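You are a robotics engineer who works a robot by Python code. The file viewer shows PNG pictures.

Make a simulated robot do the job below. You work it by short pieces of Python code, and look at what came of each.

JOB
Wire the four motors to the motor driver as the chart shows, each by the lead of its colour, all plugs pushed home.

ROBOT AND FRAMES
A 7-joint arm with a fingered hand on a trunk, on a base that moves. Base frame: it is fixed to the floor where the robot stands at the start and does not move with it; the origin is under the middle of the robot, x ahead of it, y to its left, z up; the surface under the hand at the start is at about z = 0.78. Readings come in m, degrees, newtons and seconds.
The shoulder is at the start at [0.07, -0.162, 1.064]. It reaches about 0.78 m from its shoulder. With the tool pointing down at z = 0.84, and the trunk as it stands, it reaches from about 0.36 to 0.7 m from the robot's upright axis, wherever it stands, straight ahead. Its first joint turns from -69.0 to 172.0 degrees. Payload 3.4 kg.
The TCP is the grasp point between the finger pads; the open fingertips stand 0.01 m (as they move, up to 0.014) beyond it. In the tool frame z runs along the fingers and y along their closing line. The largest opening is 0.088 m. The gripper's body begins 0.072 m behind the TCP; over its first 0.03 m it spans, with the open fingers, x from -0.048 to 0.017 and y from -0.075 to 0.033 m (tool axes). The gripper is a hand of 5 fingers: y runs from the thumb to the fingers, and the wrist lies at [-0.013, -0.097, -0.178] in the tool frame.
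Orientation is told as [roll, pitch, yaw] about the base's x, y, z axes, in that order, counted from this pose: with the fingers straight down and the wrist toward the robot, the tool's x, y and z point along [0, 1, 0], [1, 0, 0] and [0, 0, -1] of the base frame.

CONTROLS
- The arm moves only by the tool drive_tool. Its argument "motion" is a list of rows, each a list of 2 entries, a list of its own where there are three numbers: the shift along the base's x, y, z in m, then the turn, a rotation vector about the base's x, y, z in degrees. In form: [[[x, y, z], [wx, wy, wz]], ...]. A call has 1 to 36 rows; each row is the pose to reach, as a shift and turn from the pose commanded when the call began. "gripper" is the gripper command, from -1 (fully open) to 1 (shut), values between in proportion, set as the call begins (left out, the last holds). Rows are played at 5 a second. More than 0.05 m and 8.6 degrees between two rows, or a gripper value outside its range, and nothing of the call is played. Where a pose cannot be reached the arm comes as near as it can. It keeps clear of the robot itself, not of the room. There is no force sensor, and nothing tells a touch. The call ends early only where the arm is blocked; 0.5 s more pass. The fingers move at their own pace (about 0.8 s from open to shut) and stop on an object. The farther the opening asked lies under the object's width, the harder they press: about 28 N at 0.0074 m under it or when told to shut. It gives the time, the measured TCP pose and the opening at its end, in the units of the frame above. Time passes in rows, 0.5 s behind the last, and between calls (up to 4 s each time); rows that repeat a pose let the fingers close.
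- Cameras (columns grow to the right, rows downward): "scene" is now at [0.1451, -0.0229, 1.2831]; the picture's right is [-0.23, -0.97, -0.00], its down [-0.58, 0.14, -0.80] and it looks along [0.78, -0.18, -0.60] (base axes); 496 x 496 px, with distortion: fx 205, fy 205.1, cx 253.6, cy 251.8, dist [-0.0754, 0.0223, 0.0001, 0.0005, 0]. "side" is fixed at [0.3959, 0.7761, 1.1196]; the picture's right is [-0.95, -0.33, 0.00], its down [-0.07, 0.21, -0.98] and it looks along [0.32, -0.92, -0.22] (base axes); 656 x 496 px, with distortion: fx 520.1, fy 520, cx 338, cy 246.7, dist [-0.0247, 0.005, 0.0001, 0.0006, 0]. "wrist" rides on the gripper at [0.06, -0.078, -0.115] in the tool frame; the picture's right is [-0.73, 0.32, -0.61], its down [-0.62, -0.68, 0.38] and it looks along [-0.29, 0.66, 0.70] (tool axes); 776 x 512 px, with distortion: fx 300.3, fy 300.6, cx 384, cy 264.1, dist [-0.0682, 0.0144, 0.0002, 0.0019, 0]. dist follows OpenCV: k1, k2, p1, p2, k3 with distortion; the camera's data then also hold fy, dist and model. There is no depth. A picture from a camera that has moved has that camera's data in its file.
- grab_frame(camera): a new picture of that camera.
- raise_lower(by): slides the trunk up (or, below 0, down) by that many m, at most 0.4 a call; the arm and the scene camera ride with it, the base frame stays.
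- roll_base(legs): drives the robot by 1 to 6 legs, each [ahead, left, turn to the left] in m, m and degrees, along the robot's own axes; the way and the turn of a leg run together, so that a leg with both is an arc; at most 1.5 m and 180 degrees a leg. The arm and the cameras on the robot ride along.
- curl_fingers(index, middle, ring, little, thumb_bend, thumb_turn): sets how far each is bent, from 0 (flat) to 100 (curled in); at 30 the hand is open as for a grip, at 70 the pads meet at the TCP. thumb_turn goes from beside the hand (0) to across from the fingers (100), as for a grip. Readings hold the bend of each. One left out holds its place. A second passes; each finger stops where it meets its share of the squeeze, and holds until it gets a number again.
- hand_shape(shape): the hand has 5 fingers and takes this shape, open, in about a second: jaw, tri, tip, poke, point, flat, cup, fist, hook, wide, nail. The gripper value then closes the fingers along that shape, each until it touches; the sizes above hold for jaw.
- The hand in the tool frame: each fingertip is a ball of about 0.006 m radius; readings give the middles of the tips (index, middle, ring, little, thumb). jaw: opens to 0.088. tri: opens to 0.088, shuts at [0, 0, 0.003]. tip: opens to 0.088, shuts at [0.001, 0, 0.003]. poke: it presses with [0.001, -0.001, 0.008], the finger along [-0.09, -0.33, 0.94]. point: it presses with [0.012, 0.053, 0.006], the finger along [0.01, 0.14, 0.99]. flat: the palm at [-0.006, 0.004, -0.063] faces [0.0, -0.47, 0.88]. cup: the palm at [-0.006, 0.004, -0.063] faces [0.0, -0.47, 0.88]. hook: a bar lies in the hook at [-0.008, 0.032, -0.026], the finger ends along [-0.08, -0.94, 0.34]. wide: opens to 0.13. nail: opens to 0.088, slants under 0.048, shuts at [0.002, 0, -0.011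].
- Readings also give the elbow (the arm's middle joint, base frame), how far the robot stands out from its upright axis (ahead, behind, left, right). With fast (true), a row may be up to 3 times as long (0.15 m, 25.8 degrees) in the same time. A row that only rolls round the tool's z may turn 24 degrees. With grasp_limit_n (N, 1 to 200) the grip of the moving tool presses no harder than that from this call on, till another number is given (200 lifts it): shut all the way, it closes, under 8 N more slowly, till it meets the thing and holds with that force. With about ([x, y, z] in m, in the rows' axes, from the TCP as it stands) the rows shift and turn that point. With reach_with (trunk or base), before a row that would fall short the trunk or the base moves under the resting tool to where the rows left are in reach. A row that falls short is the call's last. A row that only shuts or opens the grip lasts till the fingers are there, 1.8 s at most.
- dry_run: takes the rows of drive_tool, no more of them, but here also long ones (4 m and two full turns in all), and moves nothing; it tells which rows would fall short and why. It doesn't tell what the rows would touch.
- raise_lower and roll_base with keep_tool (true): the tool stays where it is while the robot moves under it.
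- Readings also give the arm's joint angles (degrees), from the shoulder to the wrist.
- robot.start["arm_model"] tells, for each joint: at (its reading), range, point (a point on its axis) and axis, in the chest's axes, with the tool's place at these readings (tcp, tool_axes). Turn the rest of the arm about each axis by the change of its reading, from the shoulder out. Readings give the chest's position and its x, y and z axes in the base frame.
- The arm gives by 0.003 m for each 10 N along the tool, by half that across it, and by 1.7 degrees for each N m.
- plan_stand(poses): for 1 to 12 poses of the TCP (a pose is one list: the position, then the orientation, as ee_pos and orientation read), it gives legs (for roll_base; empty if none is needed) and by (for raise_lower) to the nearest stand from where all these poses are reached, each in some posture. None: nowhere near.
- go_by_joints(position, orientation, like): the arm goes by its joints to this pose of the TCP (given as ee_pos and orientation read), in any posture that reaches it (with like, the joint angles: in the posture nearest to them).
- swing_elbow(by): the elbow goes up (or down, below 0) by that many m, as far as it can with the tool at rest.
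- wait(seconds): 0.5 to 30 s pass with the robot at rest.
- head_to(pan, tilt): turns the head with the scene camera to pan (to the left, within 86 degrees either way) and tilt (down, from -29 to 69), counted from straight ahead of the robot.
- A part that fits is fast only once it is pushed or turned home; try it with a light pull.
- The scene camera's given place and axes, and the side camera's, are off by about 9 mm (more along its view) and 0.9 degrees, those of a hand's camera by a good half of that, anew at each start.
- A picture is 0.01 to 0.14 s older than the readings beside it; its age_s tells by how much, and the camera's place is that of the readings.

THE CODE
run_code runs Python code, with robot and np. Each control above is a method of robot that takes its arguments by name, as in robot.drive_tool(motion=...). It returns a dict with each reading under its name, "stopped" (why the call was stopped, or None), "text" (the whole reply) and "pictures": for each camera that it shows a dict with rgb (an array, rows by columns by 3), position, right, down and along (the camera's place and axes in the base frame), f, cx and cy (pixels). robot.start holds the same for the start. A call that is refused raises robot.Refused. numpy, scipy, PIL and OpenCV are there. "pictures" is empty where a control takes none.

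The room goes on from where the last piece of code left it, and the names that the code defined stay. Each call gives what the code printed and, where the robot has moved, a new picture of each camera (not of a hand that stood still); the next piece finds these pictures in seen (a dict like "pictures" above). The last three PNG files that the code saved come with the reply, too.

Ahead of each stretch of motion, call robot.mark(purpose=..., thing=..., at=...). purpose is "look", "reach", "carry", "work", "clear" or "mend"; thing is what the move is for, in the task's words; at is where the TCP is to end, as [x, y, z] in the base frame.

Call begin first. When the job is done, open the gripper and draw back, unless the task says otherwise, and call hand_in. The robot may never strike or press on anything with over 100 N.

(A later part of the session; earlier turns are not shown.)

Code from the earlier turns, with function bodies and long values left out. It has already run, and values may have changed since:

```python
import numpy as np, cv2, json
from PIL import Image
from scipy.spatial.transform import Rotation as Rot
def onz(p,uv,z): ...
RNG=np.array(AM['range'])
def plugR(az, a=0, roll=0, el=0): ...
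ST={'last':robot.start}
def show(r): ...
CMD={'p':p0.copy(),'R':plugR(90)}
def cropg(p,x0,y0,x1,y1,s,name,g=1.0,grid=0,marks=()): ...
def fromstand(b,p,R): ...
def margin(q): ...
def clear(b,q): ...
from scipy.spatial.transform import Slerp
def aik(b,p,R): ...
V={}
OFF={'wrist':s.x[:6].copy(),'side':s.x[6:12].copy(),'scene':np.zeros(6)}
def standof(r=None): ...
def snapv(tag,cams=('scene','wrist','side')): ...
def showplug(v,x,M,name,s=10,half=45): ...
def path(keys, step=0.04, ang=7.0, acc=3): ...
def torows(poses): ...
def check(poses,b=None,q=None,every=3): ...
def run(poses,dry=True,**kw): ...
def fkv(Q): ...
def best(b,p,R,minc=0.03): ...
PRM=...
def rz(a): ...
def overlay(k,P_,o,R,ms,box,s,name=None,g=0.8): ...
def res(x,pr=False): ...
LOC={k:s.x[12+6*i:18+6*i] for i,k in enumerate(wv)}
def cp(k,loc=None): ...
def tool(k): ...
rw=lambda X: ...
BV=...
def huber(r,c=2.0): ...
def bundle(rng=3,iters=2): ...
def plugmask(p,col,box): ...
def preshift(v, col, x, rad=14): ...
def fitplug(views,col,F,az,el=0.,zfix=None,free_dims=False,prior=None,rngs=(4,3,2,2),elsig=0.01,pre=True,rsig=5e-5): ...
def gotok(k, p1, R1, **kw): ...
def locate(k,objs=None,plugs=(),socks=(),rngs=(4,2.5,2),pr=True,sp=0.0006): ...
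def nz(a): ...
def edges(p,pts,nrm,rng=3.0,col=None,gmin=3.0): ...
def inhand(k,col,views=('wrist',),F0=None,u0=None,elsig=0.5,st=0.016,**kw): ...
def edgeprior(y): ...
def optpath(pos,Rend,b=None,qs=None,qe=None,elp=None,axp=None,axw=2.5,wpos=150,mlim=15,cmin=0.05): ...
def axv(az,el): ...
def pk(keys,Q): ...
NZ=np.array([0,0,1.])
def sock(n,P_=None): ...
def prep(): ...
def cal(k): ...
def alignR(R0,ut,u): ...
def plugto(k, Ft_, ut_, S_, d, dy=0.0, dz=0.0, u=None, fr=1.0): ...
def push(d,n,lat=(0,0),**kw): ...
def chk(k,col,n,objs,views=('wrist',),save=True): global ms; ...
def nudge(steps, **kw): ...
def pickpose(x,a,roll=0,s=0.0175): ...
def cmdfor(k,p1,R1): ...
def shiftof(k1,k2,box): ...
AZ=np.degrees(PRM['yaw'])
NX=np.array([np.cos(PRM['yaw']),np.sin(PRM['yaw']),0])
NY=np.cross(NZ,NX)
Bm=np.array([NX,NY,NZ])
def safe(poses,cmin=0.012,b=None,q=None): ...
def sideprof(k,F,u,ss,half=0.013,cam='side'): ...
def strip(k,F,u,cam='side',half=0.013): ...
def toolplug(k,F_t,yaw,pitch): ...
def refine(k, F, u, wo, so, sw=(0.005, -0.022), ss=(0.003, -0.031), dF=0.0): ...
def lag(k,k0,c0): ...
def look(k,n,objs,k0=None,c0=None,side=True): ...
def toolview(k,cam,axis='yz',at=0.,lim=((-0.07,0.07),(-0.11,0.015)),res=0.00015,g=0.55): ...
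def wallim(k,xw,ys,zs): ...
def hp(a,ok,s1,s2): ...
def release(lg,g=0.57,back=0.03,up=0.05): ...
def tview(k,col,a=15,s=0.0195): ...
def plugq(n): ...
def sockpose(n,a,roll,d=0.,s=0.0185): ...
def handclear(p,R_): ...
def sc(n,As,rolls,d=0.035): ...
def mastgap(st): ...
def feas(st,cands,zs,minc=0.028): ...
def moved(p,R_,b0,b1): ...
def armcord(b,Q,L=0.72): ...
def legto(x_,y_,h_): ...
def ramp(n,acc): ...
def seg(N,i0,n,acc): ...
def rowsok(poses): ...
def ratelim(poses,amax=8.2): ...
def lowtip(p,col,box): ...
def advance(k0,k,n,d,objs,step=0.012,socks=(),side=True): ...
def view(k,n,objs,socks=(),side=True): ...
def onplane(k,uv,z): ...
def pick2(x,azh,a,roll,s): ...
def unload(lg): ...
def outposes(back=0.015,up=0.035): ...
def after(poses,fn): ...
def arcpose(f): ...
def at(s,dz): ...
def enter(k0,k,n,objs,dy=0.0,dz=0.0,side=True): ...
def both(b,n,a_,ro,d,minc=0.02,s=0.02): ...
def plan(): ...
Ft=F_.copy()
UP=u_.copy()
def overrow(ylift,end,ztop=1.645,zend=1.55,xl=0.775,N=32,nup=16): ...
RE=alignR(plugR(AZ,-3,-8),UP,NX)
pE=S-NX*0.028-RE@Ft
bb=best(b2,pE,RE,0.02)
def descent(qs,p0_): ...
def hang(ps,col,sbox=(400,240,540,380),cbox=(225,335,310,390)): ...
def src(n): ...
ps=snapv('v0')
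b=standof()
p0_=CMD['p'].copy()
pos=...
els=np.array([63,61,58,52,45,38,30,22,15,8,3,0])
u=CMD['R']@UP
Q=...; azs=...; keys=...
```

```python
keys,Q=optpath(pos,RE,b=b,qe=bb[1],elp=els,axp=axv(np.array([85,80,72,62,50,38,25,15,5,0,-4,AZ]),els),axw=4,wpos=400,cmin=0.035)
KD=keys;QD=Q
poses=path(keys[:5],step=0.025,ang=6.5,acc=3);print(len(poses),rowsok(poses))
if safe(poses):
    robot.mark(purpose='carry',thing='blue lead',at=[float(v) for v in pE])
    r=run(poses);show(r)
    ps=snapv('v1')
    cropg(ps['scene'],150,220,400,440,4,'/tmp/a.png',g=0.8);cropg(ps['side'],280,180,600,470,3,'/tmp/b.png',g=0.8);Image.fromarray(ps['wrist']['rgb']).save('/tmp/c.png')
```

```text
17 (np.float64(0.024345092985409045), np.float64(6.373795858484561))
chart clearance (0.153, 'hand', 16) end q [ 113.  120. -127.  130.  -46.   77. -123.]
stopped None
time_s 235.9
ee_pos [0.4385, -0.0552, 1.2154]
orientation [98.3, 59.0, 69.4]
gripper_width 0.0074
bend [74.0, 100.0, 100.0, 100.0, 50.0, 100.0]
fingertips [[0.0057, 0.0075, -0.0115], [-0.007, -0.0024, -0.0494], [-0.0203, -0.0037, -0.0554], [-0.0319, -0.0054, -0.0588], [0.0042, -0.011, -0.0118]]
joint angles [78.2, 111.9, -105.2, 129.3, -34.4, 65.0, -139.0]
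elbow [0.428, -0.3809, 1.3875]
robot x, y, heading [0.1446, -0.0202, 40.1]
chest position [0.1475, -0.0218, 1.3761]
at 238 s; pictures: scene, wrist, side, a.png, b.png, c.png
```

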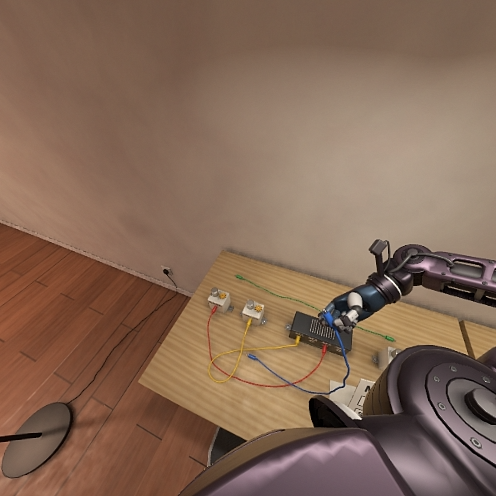

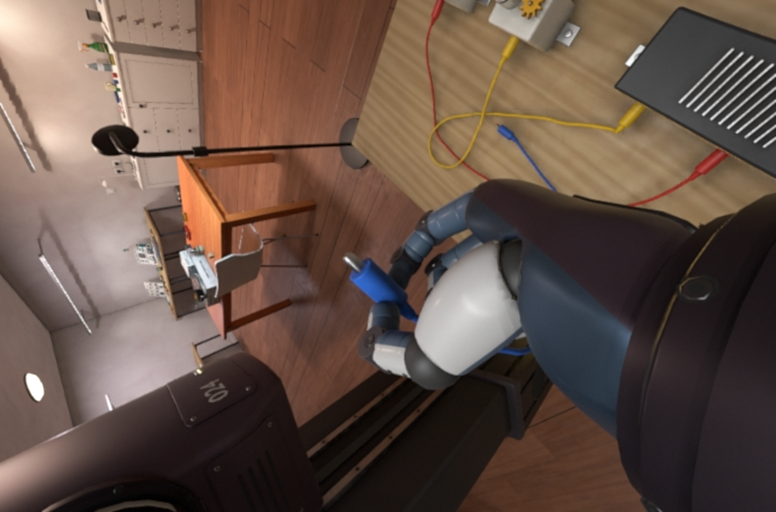

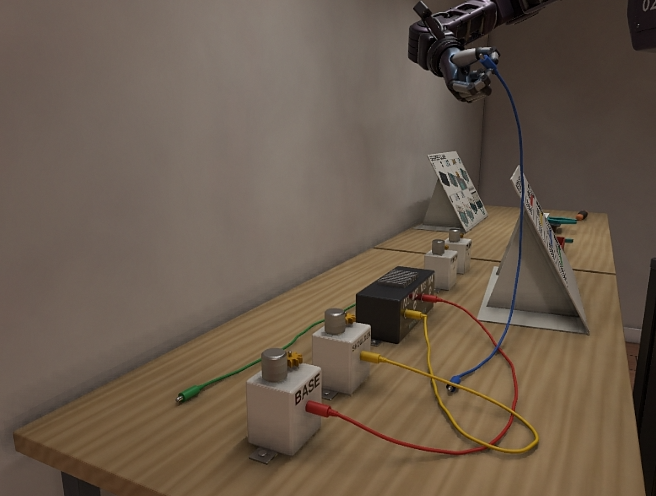

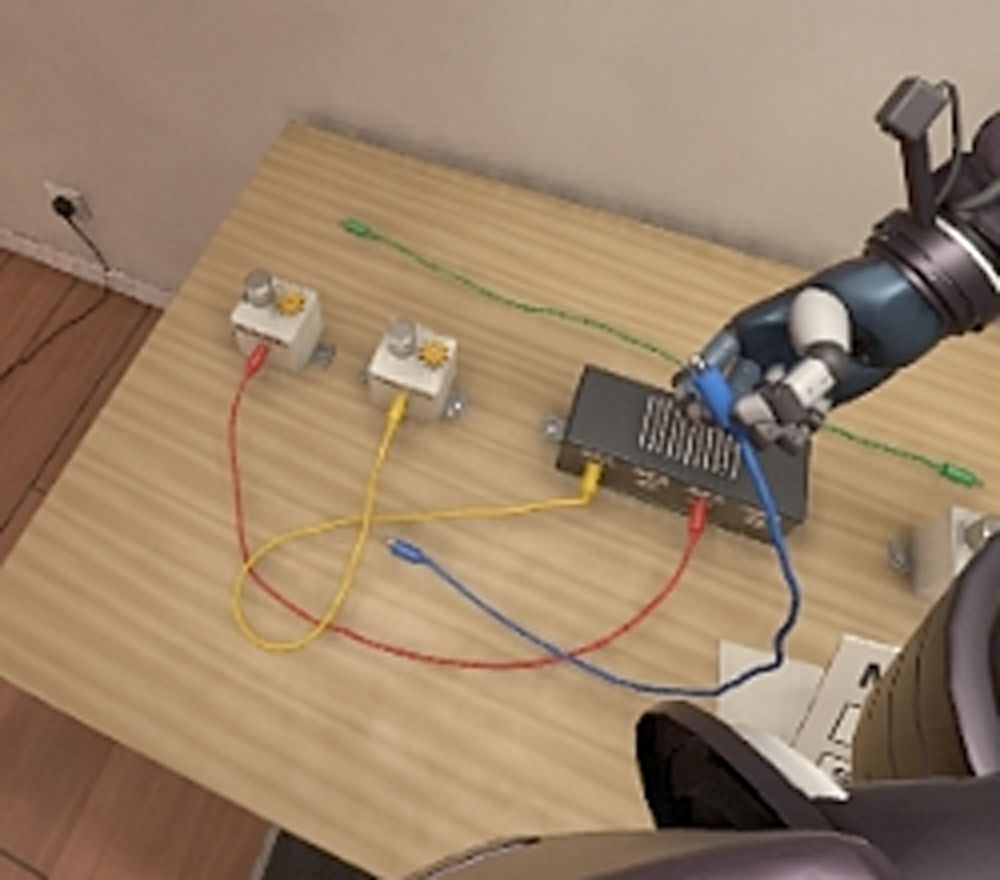

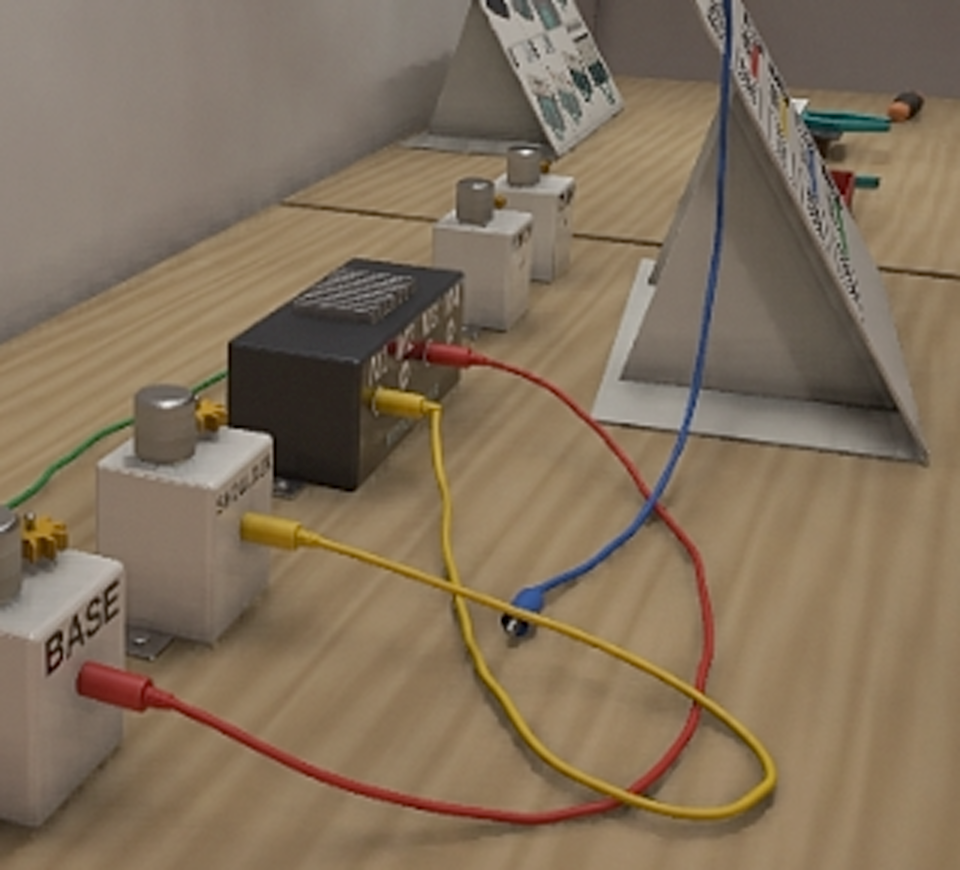

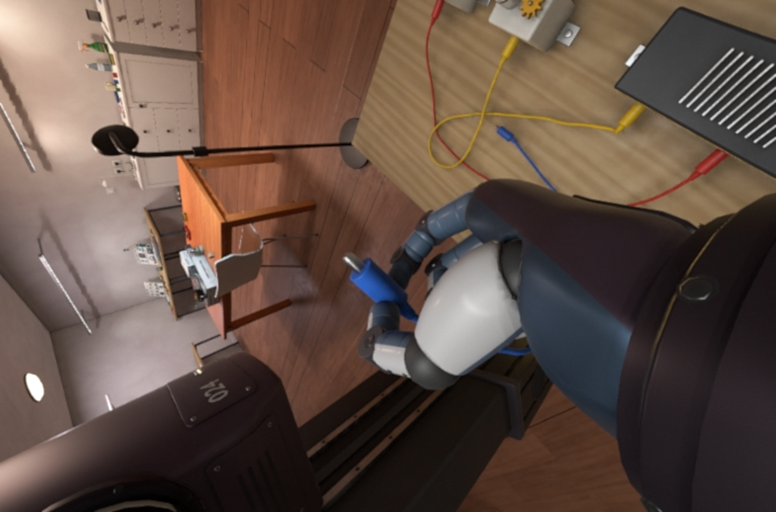

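```python
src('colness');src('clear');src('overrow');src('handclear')
try:
    x,M,F_,u_=inhand('v1','blue',('wrist',),Ft,UP,elsig=0.05);showplug('v1_wrist',x,M[0],'/tmp/a.png',s=6,half=60)
except Exception as e: print('E',e)
poses=path(KD[5:10],step=0.035,ang=7.5,acc=3);print(len(poses),rowsok(poses));check(poses,every=2)
print(robot.dry_run(motion=torows(poses))['text'])
```

```text
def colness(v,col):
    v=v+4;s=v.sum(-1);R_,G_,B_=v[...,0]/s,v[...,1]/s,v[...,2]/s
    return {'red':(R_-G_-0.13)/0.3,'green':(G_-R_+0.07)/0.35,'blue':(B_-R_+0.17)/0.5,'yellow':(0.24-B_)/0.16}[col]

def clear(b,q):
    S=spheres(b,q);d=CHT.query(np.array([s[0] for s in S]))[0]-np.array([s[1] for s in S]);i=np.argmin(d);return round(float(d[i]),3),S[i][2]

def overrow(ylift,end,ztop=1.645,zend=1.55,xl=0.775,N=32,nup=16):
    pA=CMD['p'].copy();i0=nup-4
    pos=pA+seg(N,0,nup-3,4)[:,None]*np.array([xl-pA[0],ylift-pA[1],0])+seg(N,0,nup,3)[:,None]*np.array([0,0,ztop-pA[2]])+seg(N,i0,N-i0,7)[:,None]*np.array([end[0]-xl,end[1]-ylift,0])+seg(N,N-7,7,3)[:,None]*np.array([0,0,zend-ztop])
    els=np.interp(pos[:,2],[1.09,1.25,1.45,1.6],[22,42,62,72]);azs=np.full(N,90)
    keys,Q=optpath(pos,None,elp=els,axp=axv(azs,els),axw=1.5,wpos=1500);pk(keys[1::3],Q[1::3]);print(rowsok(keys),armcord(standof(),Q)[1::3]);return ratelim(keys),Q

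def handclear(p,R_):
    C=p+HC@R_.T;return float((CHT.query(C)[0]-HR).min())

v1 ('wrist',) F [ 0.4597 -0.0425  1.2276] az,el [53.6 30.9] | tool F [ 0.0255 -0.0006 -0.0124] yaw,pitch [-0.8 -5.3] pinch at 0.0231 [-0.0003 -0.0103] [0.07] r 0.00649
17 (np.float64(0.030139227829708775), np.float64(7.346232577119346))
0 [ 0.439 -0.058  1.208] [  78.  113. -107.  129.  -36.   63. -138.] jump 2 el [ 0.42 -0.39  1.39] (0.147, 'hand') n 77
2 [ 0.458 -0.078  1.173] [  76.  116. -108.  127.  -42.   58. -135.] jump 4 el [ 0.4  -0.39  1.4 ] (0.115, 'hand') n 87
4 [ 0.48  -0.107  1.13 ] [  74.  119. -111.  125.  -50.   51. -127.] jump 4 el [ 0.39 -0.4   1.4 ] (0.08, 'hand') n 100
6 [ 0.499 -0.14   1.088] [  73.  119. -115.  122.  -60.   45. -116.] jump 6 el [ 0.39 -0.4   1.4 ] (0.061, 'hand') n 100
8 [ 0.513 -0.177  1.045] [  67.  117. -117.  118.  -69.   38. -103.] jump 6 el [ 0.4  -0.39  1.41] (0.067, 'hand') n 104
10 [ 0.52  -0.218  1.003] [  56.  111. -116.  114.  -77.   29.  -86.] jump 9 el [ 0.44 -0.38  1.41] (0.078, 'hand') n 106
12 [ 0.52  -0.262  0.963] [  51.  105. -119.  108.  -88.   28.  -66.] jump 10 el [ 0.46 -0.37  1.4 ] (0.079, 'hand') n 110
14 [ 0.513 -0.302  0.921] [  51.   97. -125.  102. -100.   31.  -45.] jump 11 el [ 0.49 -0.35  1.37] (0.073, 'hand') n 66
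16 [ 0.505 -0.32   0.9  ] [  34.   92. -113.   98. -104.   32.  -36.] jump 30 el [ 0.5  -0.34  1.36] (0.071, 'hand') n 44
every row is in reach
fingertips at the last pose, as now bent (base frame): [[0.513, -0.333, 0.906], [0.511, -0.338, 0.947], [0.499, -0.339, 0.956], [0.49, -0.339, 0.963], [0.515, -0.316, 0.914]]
at 241 s; pictures: scene, wrist, side, a.png
```

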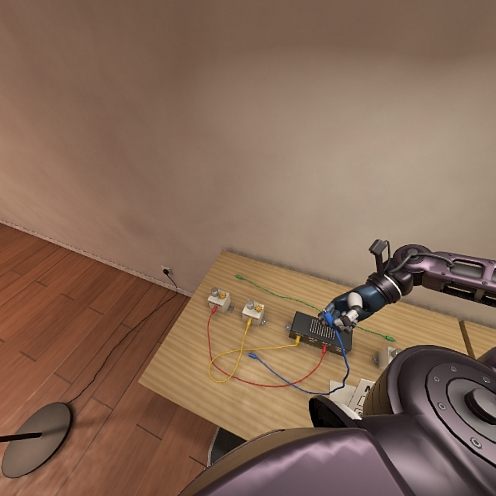

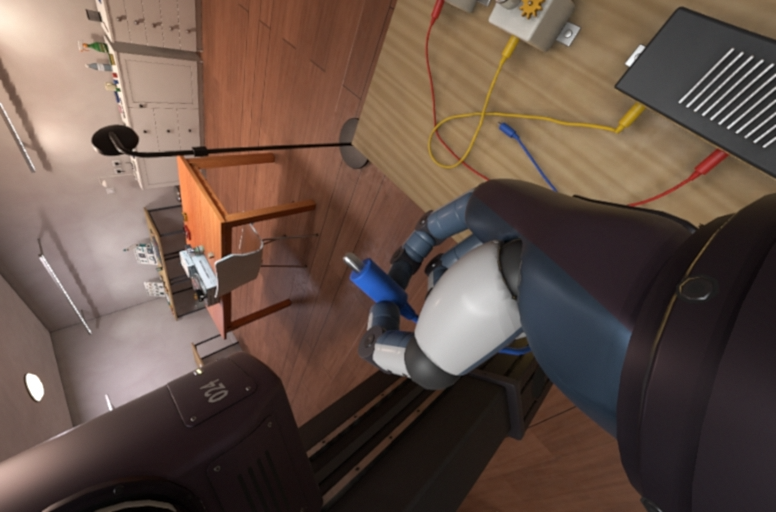

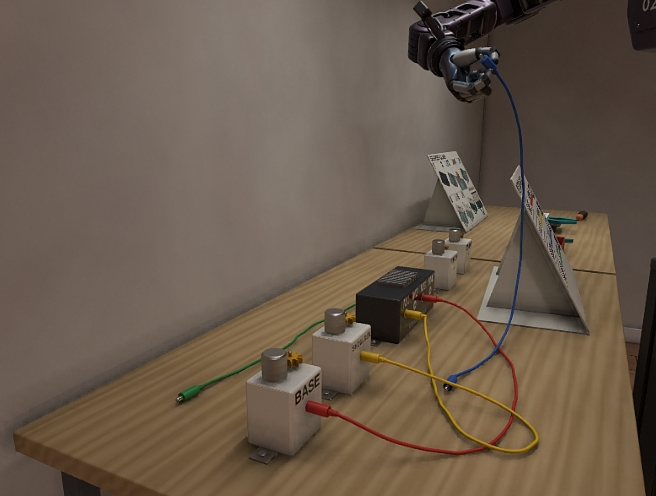

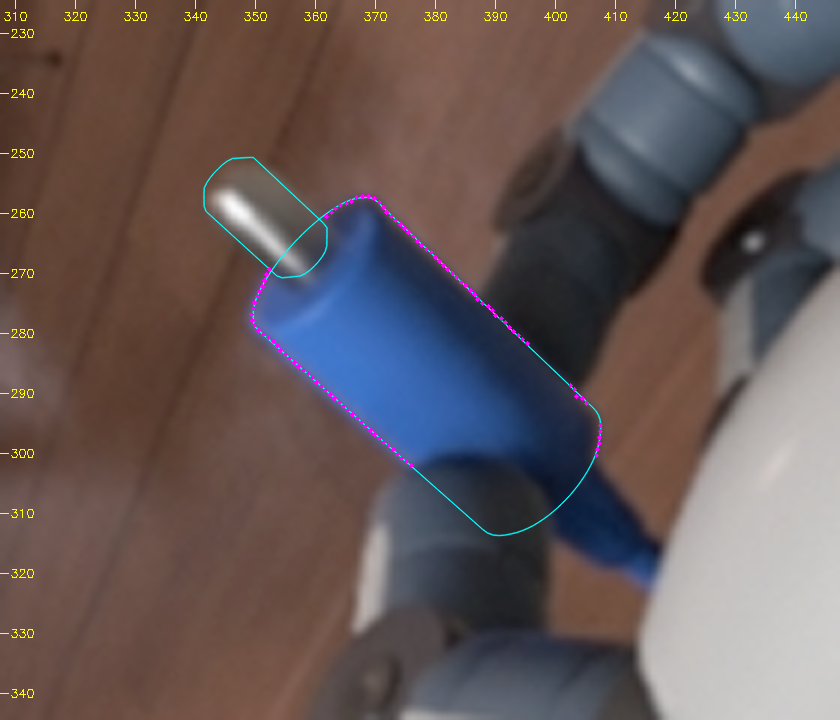

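```python
Ft,UP=F_,u_
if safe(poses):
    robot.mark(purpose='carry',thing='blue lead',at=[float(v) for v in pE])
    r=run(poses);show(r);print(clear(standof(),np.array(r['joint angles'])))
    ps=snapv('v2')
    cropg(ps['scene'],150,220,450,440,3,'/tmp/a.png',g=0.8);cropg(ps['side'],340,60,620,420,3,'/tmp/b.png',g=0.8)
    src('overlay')
```

```text
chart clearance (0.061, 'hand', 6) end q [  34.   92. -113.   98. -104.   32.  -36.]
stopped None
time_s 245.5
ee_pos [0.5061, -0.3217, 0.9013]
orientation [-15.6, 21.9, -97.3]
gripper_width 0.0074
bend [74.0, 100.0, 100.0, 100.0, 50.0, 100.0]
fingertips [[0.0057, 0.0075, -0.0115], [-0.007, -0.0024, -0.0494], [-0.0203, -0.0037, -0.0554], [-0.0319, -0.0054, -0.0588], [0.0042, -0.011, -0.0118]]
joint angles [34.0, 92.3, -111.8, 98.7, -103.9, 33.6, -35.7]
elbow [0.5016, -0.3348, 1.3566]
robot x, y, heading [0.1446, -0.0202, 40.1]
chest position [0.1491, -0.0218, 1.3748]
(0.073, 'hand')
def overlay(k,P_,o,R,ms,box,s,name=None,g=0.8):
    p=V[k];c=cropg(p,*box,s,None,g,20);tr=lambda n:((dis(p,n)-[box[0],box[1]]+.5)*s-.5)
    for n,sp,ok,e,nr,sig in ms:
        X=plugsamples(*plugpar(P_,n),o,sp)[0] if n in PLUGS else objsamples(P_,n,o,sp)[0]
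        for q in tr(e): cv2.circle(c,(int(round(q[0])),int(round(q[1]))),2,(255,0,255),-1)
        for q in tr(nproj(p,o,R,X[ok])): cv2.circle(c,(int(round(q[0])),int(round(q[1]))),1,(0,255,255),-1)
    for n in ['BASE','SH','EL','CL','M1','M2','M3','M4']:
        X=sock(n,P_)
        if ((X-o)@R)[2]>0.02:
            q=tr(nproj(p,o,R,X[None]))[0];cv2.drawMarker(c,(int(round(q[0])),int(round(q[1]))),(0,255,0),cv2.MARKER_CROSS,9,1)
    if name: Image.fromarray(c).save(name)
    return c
at 245 s; pictures: scene, wrist, side, a.png, b.png
```

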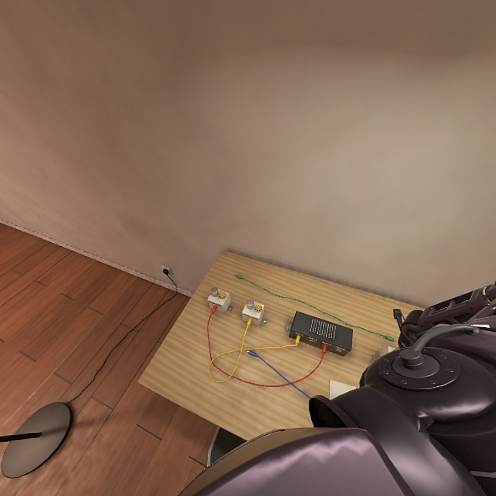

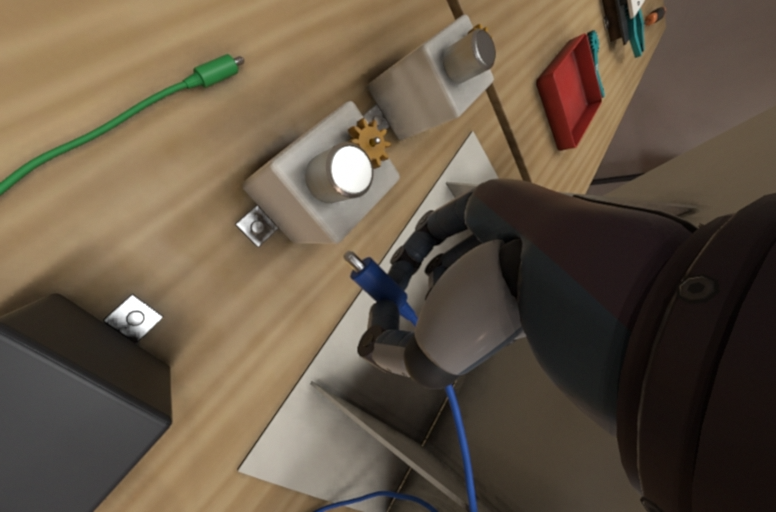

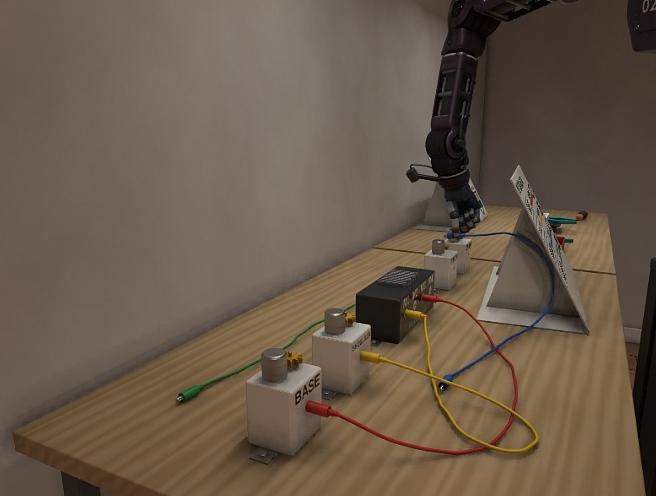

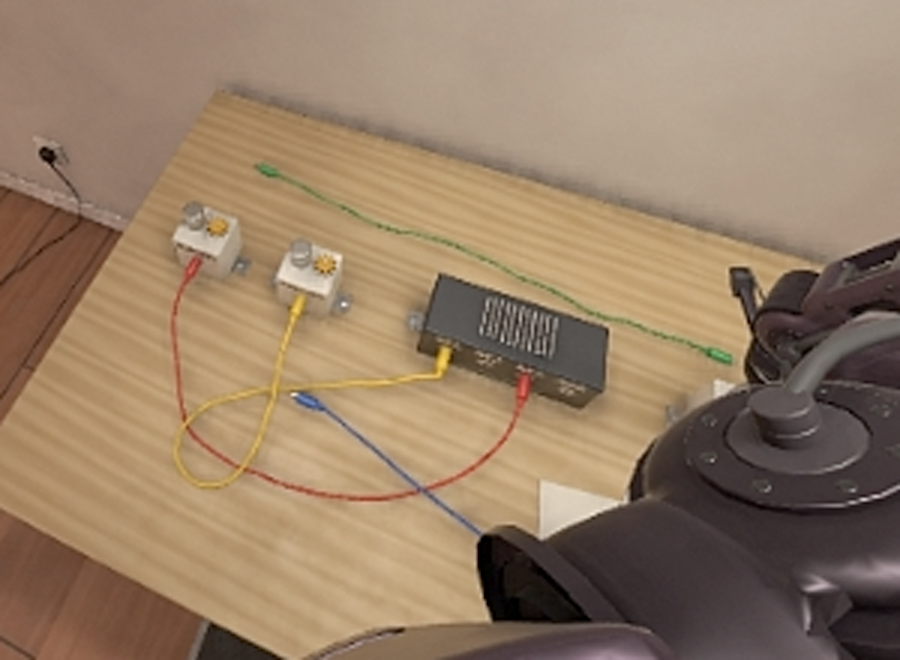

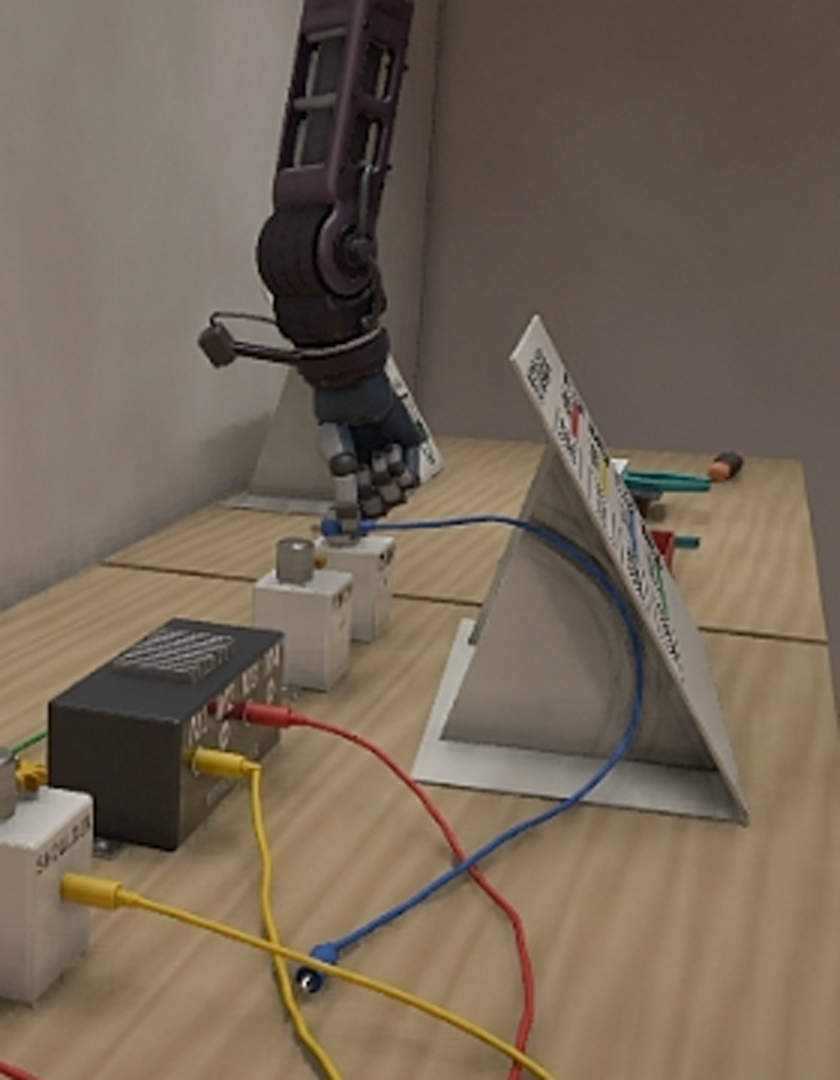

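```python
old={n:sock(n).copy() for n in ['EL','CL','M4','M2']}
ms=locate('v2',('EL','DRV','CL'))
overlay('v2_wrist',PRM,*cp('v2_wrist'),ms,(0,0,520,512),2.4,'/tmp/a.png');
```

```text
locate v2_wrist [ 0.39 -0.76  0.81] [-0.09 -0.05  0.09] sd [0.17 0.16 0.14] n 323 med 0.45
at 245 s; pictures: a.png
```

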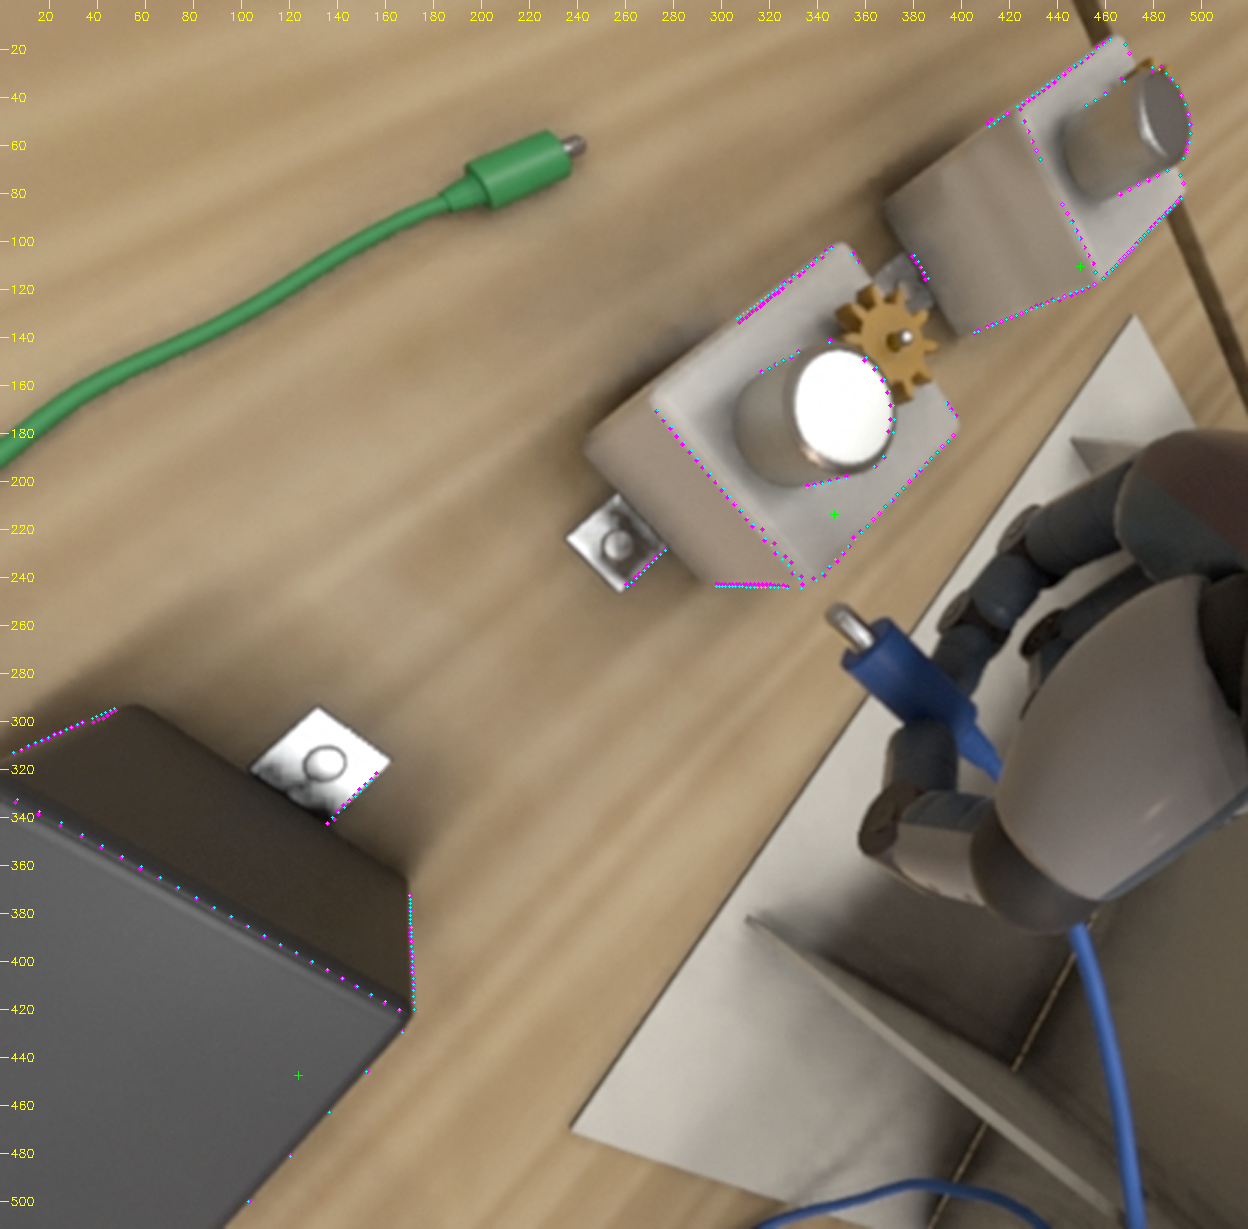

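```python
import copy
BK=(copy.deepcopy(PRM),copy.deepcopy(OFF),copy.deepcopy(LOC))
BV['v2_wrist']=()
st,sd=bundle(3,2);print(st)
for n in ['EL','CL','M4','M2']: print(n,sock(n),((sock(n)-old[n])*1000).round(2))
print({k:round(PRM[k]-BK[0][k],5) for k in PRM if abs(PRM[k]-BK[0][k])>1e-4})
print({k:(OFF[k]-BK[1][k]).round(5) for k in OFF})
c=cal('v2_wrist')
for nm,uv,z in (('plate L',(237,470),0.782),('plate R',(472,131),0.782),('rib1 foot',(311,381),0.783),('rib2 foot',(446,182),0.783)): print(nm,onz(c,uv,z))
ms=locate('v2',('EL','DRV','CL'));ms=locate('v2',('EL',))
```

```text
{'start_wrist': (331, 0.72), 'way1_wrist': (444, 0.55), 'way2_wrist': (282, 0.48), 'rh_wrist': (35, 0.23), 'rl_wrist': (45, 0.23), 'rh2_wrist': (35, 0.29), 'rd2_wrist': (25, 0.21), 'rl3_wrist': (84, 0.68), 'rmid_wrist': (471, 0.52), 'rpull_wrist': (326, 0.34), 'turn_wrist': (319, 0.35), 'p2high_wrist': (16, 0.23), 'p2h_wrist': (72, 0.33), 'start_side': (594, 0.66), 'b1_wrist': (211, 0.35), 'r3_wrist': (213, 0.51), 'v2_wrist': (327, 0.41), None: (202, 0.43)}
EL [ 0.5236 -0.3776  0.8252] [-0.1  -0.06 -0.04]
CL [ 0.5065 -0.5279  0.8252] [-0.11  0.07 -0.04]
M4 [ 0.5456 -0.1908  0.8253] [-0.03 -0.04 -0.07]
M2 [ 0.5565 -0.0952  0.8253] [ 0.02 -0.02 -0.07]
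{'yaw': -0.00059, 't0': 0.00018, 'dh': 0.00036, 'dr': 0.00054, 'do': 0.0003, 'dt0': 0.00046, 'BASEx': -0.0002, 'BASEy': 0.00034, 'SHx': -0.00011, 'SHy': 0.00037, 'ELx': 0.00011, 'ELy': 0.00026, 'CLx': 0.00018, 'CLy': 0.00039, 'DRVx': -0.00011, 'DRVy': 0.00031, 'gLa': -0.00053, 'dsx': 0.00015}
{'wrist': array([-0.    ,  0.    , -0.    ,  0.0002,  0.0002,  0.0001]), 'side': array([-0.0001,  0.0004,  0.0003,  0.0003,  0.0002,  0.0002]), 'scene': array([0., 0., 0., 0., 0., 0.])}
plate L [ 0.4542 -0.1765  0.782 ]
plate R [ 0.4462 -0.5964  0.782 ]
rib1 foot [ 0.4426 -0.2612  0.783 ]
rib2 foot [ 0.4379 -0.5131  0.783 ]
locate v2_wrist [ 0.32 -0.35  0.96] [-0.08 -0.07  0.1 ] sd [0.17 0.16 0.14] n 325 med 0.42
locate v2_wrist [0.73 0.23 1.83] [-0.01 -0.08  0.1 ] sd [0.23 0.24 0.26] n 118 med 0.38
at 245 s; pictures: none, as the robot has not moved
```

```python
ms=locate('v2',('EL','DRV','CL'))
x,M,F_,u_=inhand('v2','blue',('wrist',),Ft,UP,elsig=0.05)
t,Rt=tool('v2');F=t+Rt@Ft;u=Rt@UP
Image.fromarray(np.vstack([strip('v2',F,u,'wrist'),strip('v2',F,u)])).save('/tmp/a.png')
b=standof()
def holdpose(n,roll,d,Ft_=None,ut_=None,dz=0.,dy=0.):
    Ft_=Ft if Ft_ is None else Ft_;ut_=UP if ut_ is None else ut_
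    R_=alignR(plugR(AZ,np.degrees(np.arcsin(ut_[2])),roll),ut_,NX);return sock(n)-NX*d+NZ*dz+NY*dy-R_@Ft_,R_
for ro in (-15,-10,-5,0,5,10):
    print(ro,[(lambda v:None if v is None else (round(v[0]),v[1].round(0).tolist(),round(v[3],3)))(best(b,*holdpose('EL',ro,d),0.02)) for d in (0.025,0.0)],round(handclear(*holdpose('EL',ro,0.025)),3))
```

```text
locate v2_wrist [ 0.31 -0.36  0.97] [-0.08 -0.07  0.1 ] sd [0.17 0.16 0.14] n 324 med 0.43
v2 ('wrist',) F [ 0.531  -0.3274  0.9065] az,el [ -5.  -10.3] | tool F [ 0.0227  0.0002 -0.0119] yaw,pitch [ 1.9 -5.2] pinch at 0.0203 [-0.0005 -0.0101] [0.15] r 0.00649
-15 [(21, [31.0, 61.0, -126.0, 81.0, -121.0, 58.0, 11.0], np.float64(0.033)), (22, [29.0, 63.0, -120.0, 76.0, -120.0, 59.0, 4.0], np.float64(0.05))] 0.04
-10 [(27, [27.0, 66.0, -119.0, 83.0, -126.0, 54.0, 10.0], np.float64(0.031)), (27, [29.0, 65.0, -120.0, 79.0, -122.0, 53.0, 4.0], np.float64(0.05))] 0.044
-5 [(30, [20.0, 69.0, -110.0, 85.0, -130.0, 51.0, 8.0], np.float64(0.026)), (31, [23.0, 69.0, -112.0, 81.0, -125.0, 50.0, 2.0], np.float64(0.048))] 0.048
0 [(32, [18.0, 71.0, -109.0, 86.0, -132.0, 45.0, 8.0], np.float64(0.023)), (36, [22.0, 71.0, -111.0, 82.0, -127.0, 44.0, 1.0], np.float64(0.045))] 0.053
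5 [(30, [16.0, 73.0, -108.0, 86.0, -134.0, 39.0, 8.0], np.float64(0.021)), (36, [20.0, 73.0, -110.0, 82.0, -128.0, 37.0, 1.0], np.float64(0.043))] 0.054
10 [(27, [21.0, 74.0, -117.0, 86.0, -137.0, 30.0, 12.0], np.float64(0.02)), (36, [17.0, 75.0, -108.0, 82.0, -128.0, 30.0, -1.0], np.float64(0.041))] 0.051
at 245 s; pictures: a.png
```

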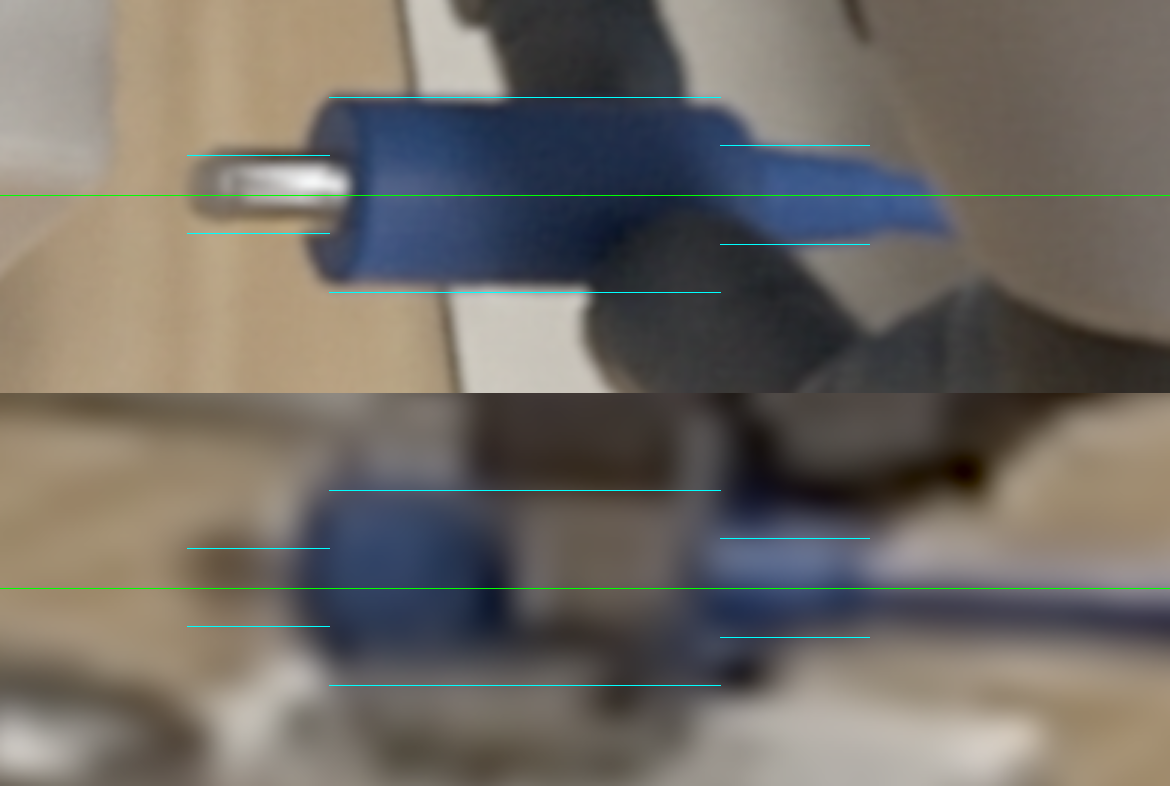

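```python
F,u,Ft,UP=refine('v2',F,u,(0.8,0.1),(1.1,0.9))
k1=cmdfor('v2',*holdpose('EL',-3,0.018,dz=0.052,dy=0.028));k2=cmdfor('v2',*holdpose('EL',-7,0.025,dz=0.016,dy=0.006));k3=cmdfor('v2',*holdpose('EL',-7,0.025))
# let the turn run evenly with the way
S=Slerp([0,1],Rot.from_matrix([CMD['R'],k3[1]])) if 'Slerp' in globals() else None
from scipy.spatial.transform import Slerp
S=Slerp([0,1],Rot.from_matrix([CMD['R'],k3[1]]))
keys=[(k1[0],S(0.5).as_matrix()),(k2[0],S(0.92).as_matrix()),k3]
poses=path(keys,step=0.018,ang=6,acc=3);print(len(poses))
for p,R_ in poses: print((Bm@(p+R_@(Ft+UP*0.0095)-sock('EL'))*1000).round(0),end=' ')
if safe(poses,0.02):
    robot.mark(purpose='carry',thing='blue lead',at=[float(v) for v in k3[0]])
    r=run(poses);show(r);print(clear(standof(),np.array(r['joint angles'])))
    F,u=view('v3','EL',('EL','DRV','CL'))
    cropg(V['v3_side'],380,100,600,360,4,'/tmp/b.png',g=0.8)
```

```text
az,el [-4.1 -9.1] yaw,pitch [ 0.6 -5.9] pinch 0.023 [-0.0009 -0.0111]
9
[10. 51. 76.] [ 4. 45. 70.] [-3. 37. 60.] [-9. 29. 49.] [-13.  21.  38.] [-16.  14.  26.] [-17.   7.  13.] [-17.   3.   3.] [-17.   2.  -2.] chart clearance (-0.001, 'fore', 8) end q [ -32.   59.  -31.   84. -147.   72.  -17.]
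at 245 s; pictures: none, as the robot has not moved
```

```python
check(poses,every=1)
Qa,ELa=aik(b,*poses[-1])
for q,e in zip(Qa,ELa):
    if q[5]>0 and q[4]<0 and q[1]<100: print(q.round(0),e.round(3),clear(b,q),round(margin(q)))
print(robot.dry_run(motion=torows(poses)))
```

```text
0 [ 0.502 -0.323  0.897] [  45.   91. -124.   99. -108.   33.  -31.] jump 12 el [ 0.51 -0.34  1.35] (0.067, 'hand') n 41
1 [ 0.496 -0.327  0.89 ] [ -53.   89.  -27.  100. -114.   36.  -24.] jump 98 el [ 0.51 -0.34  1.34] (0.059, 'hand') n 44
2 [ 0.488 -0.335  0.879] [ -52.   83.  -24.   99. -122.   45.  -20.] jump 9 el [ 0.49 -0.35  1.32] (0.05, 'hand') n 71
3 [ 0.482 -0.343  0.867] [ -49.   77.  -23.   98. -129.   54.  -18.] jump 9 el [ 0.47 -0.36  1.3 ] (0.042, 'fore') n 77
4 [ 0.477 -0.351  0.854] [ -45.   71.  -23.   96. -135.   63.  -18.] jump 8 el [ 0.44 -0.36  1.28] (0.03, 'fore') n 83
5 [ 0.473 -0.359  0.841] [ -40.   67.  -27.   93. -140.   68.  -16.] jump 6 el [ 0.44 -0.36  1.26] (0.018, 'fore') n 90
6 [ 0.471 -0.367  0.828] [ -35.   63.  -30.   89. -144.   71.  -16.] jump 4 el [ 0.43 -0.35  1.23] (0.007, 'fore') n 102
7 [ 0.471 -0.37   0.818] [ -34.   59.  -29.   85. -147.   73.  -17.] jump 3 el [ 0.42 -0.35  1.22] (0.0, 'fore') n 108
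8 [ 0.471 -0.372  0.813] [ -32.   59.  -31.   84. -147.   72.  -17.] jump 2 el [ 0.42 -0.34  1.22] (-0.001, 'fore') n 112
[  42.   60. -146.   84. -123.   41.   18.] [ 0.546 -0.238  1.234] (0.031, 'fore') 1
[  39.   62. -140.   84. -124.   44.   16.] [ 0.541 -0.248  1.236] (0.031, 'fore') 7
[  35.   64. -134.   84. -126.   46.   14.] [ 0.535 -0.258  1.237] (0.03, 'fore') 13
[  31.   65. -127.   84. -127.   49.   11.] [ 0.529 -0.268  1.238] (0.029, 'fore') 20
[  26.   67. -119.   84. -128.   51.    9.] [ 0.522 -0.277  1.239] (0.028, 'fore') 28
[  20.   68. -111.   84. -129.   53.    7.] [ 0.514 -0.286  1.239] (0.027, 'fore') 28
[  14.   68. -101.   84. -131.   55.    4.] [ 0.506 -0.294  1.238] (0.025, 'fore') 26
[   7.   69.  -92.   84. -132.   57.    2.] [ 0.497 -0.302  1.237] (0.022, 'fore') 24
[   0.   69.  -83.   84. -134.   59.   -0.] [ 0.488 -0.309  1.236] (0.02, 'fore') 22
[  -6.   68.  -73.   84. -136.   62.   -2.] [ 0.479 -0.316  1.234] (0.017, 'fore') 19
[ -12.   67.  -65.   84. -137.   63.   -5.] [ 0.469 -0.322  1.232] (0.014, 'fore') 18
[ -18.   66.  -56.   84. -139.   65.   -7.] [ 0.459 -0.328  1.23 ] (0.011, 'fore') 16
[ -22.   65.  -49.   84. -141.   67.  -10.] [ 0.449 -0.332  1.227] (0.008, 'fore') 14
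[ -26.   63.  -42.   84. -143.   69.  -12.] [ 0.438 -0.337  1.224] (0.005, 'fore') 12
[ -30.   61.  -36.   84. -145.   71.  -14.] [ 0.428 -0.34   1.22 ] (0.002, 'fore') 10
[ -32.   59.  -31.   84. -147.   72.  -17.] [ 0.417 -0.343  1.216] (-0.001, 'fore') 9
[ -35.   57.  -26.   84. -149.   74.  -20.] [ 0.406 -0.344  1.212] (-0.004, 'fore') 7
[ -36.   54.  -21.   84. -151.   75.  -22.] [ 0.396 -0.345  1.208] (-0.007, 'fore') 6
[ -38.   52.  -17.   84. -153.   77.  -25.] [ 0.385 -0.346  1.203] (-0.01, 'fore') 4
[ -39.   50.  -13.   84. -155.   78.  -27.] [ 0.374 -0.345  1.198] (-0.015, 'fore') 3
[ -39.   47.   -9.   84. -158.   79.  -30.] [ 0.364 -0.344  1.192] (-0.019, 'fore') 2
[ -40.   45.   -6.   84. -160.   80.  -33.] [ 0.354 -0.342  1.187] (-0.024, 'fore') 1
{'stopped': None, 'text': 'every row is in reach\nfingertips at the last pose, as now bent (base frame): [[0.478, -0.38, 0.825], [0.472, -0.365, 0.863], [0.459, -0.361, 0.87], [0.449, -0.358, 0.875], [0.479, -0.361, 0.824]]', 'every row is in reach': '', 'fingertips at the last pose, as now bent (base frame)': [[0.478, -0.38, 0.825], [0.472, -0.365, 0.863], [0.459, -0.361, 0.87], [0.449, -0.358, 0.875], [0.479, -0.361, 0.824]], 'pictures': {}}
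at 245 s; pictures: scene, wrist, side
```

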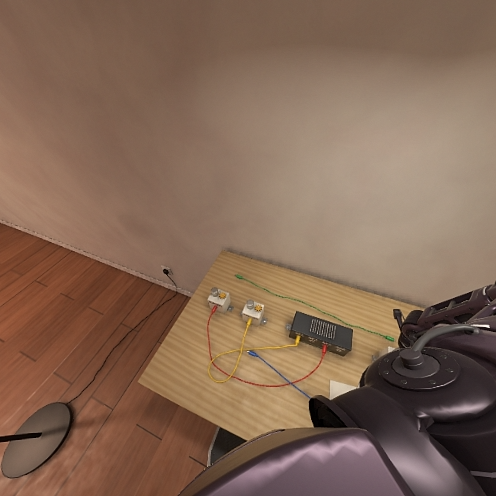

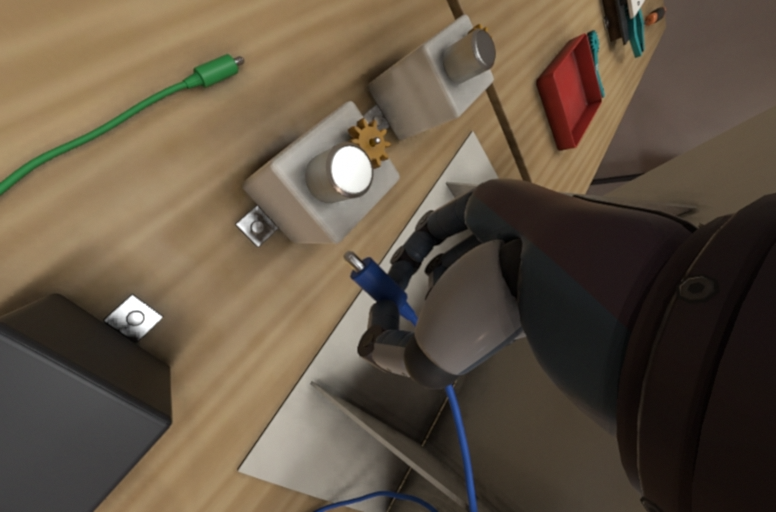

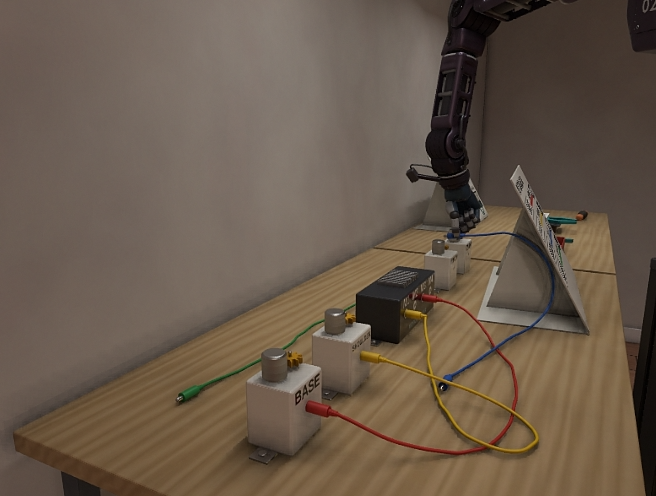

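```python
def flw(poses,b=None,q=None):
    b=b or standof();q=np.array(ST['last']['joint angles'],float) if q is None else np.array(q,float);out=[]
    for p,R_ in poses:
        pc,Rc=fromstand(b,np.array(p,float),R_)
        for it in range(12):
            QQ=np.vstack([q,q+np.eye(7)*0.01]);t,Rm,_=fkv(QQ)
            e=np.c_[(pc-t)*1000,Rot.from_matrix(Rc@Rm.transpose(0,2,1)).as_rotvec(degrees=True)*4]
            J=-(e[1:]-e[0]).T/0.01;m=np.minimum(q-RNG[:,0],RNG[:,1]-q);W=np.diag(np.clip(m/15,0.02,1))
            dq=W@J.T@np.linalg.solve(J@W@J.T+1e-3*np.eye(6),e[0]);q=np.clip(q+dq*min(1,4/np.abs(dq).max()),RNG[:,0],RNG[:,1])
            if np.abs(e[0]).max()<0.05: break
        out.append((q.copy(),np.abs(e[0]).max()))
    return out
def safe(poses,cmin=0.012,b=None,q=None):
    b=b or standof();o=flw(poses,b,q);cs=[clear(b,v[0]) for v in o];i=int(np.argmin([c[0] for c in cs]));er=max(v[1] for v in o)
    print('chart clearance',cs[i],i,'end q',o[-1][0].round(0),'min margin',round(min(margin(v[0]) for v in o)),'err',round(er,2));return cs[i][0]>=cmin and er<1
if safe(poses,0.02):
    robot.mark(purpose='carry',thing='blue lead',at=[float(v) for v in k3[0]])
    r=run(poses);show(r);print(clear(standof(),np.array(r['joint angles'])))
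    F,u=view('v3','EL',('EL','DRV','CL'))
    cropg(V['v3_side'],380,100,600,360,4,'/tmp/b.png',g=0.8)
```

```text
chart clearance (0.025, 'fore') 6 end q [  25.   67. -117.   84. -128.   51.    9.] min margin 29 err 0.04
stopped None
time_s 248.2
ee_pos [0.4726, -0.3724, 0.8126]
orientation [-6.0, -6.6, -96.2]
gripper_width 0.0074
bend [75.0, 100.0, 100.0, 100.0, 50.0, 100.0]
fingertips [[0.0057, 0.0075, -0.0115], [-0.007, -0.0024, -0.0494], [-0.0203, -0.0037, -0.0554], [-0.0319, -0.0054, -0.0588], [0.0059, -0.0109, -0.0121]]
joint angles [24.0, 67.6, -115.4, 83.9, -128.4, 52.2, 7.4]
elbow [0.5178, -0.282, 1.2449]
robot x, y, heading [0.1446, -0.0201, 40.1]
chest position [0.149, -0.0216, 1.3748]
(0.029, 'fore')
locate v3_wrist [ 0.42 -0.75  0.04] [-0.07 -0.1   0.1 ] sd [0.08 0.08 0.08] n 236 med 0.35
rel [-24.7   1.2  -1.1] az,el [-6.7  0.1]
at 248 s; pictures: scene, wrist, side, a.png, b.png
```

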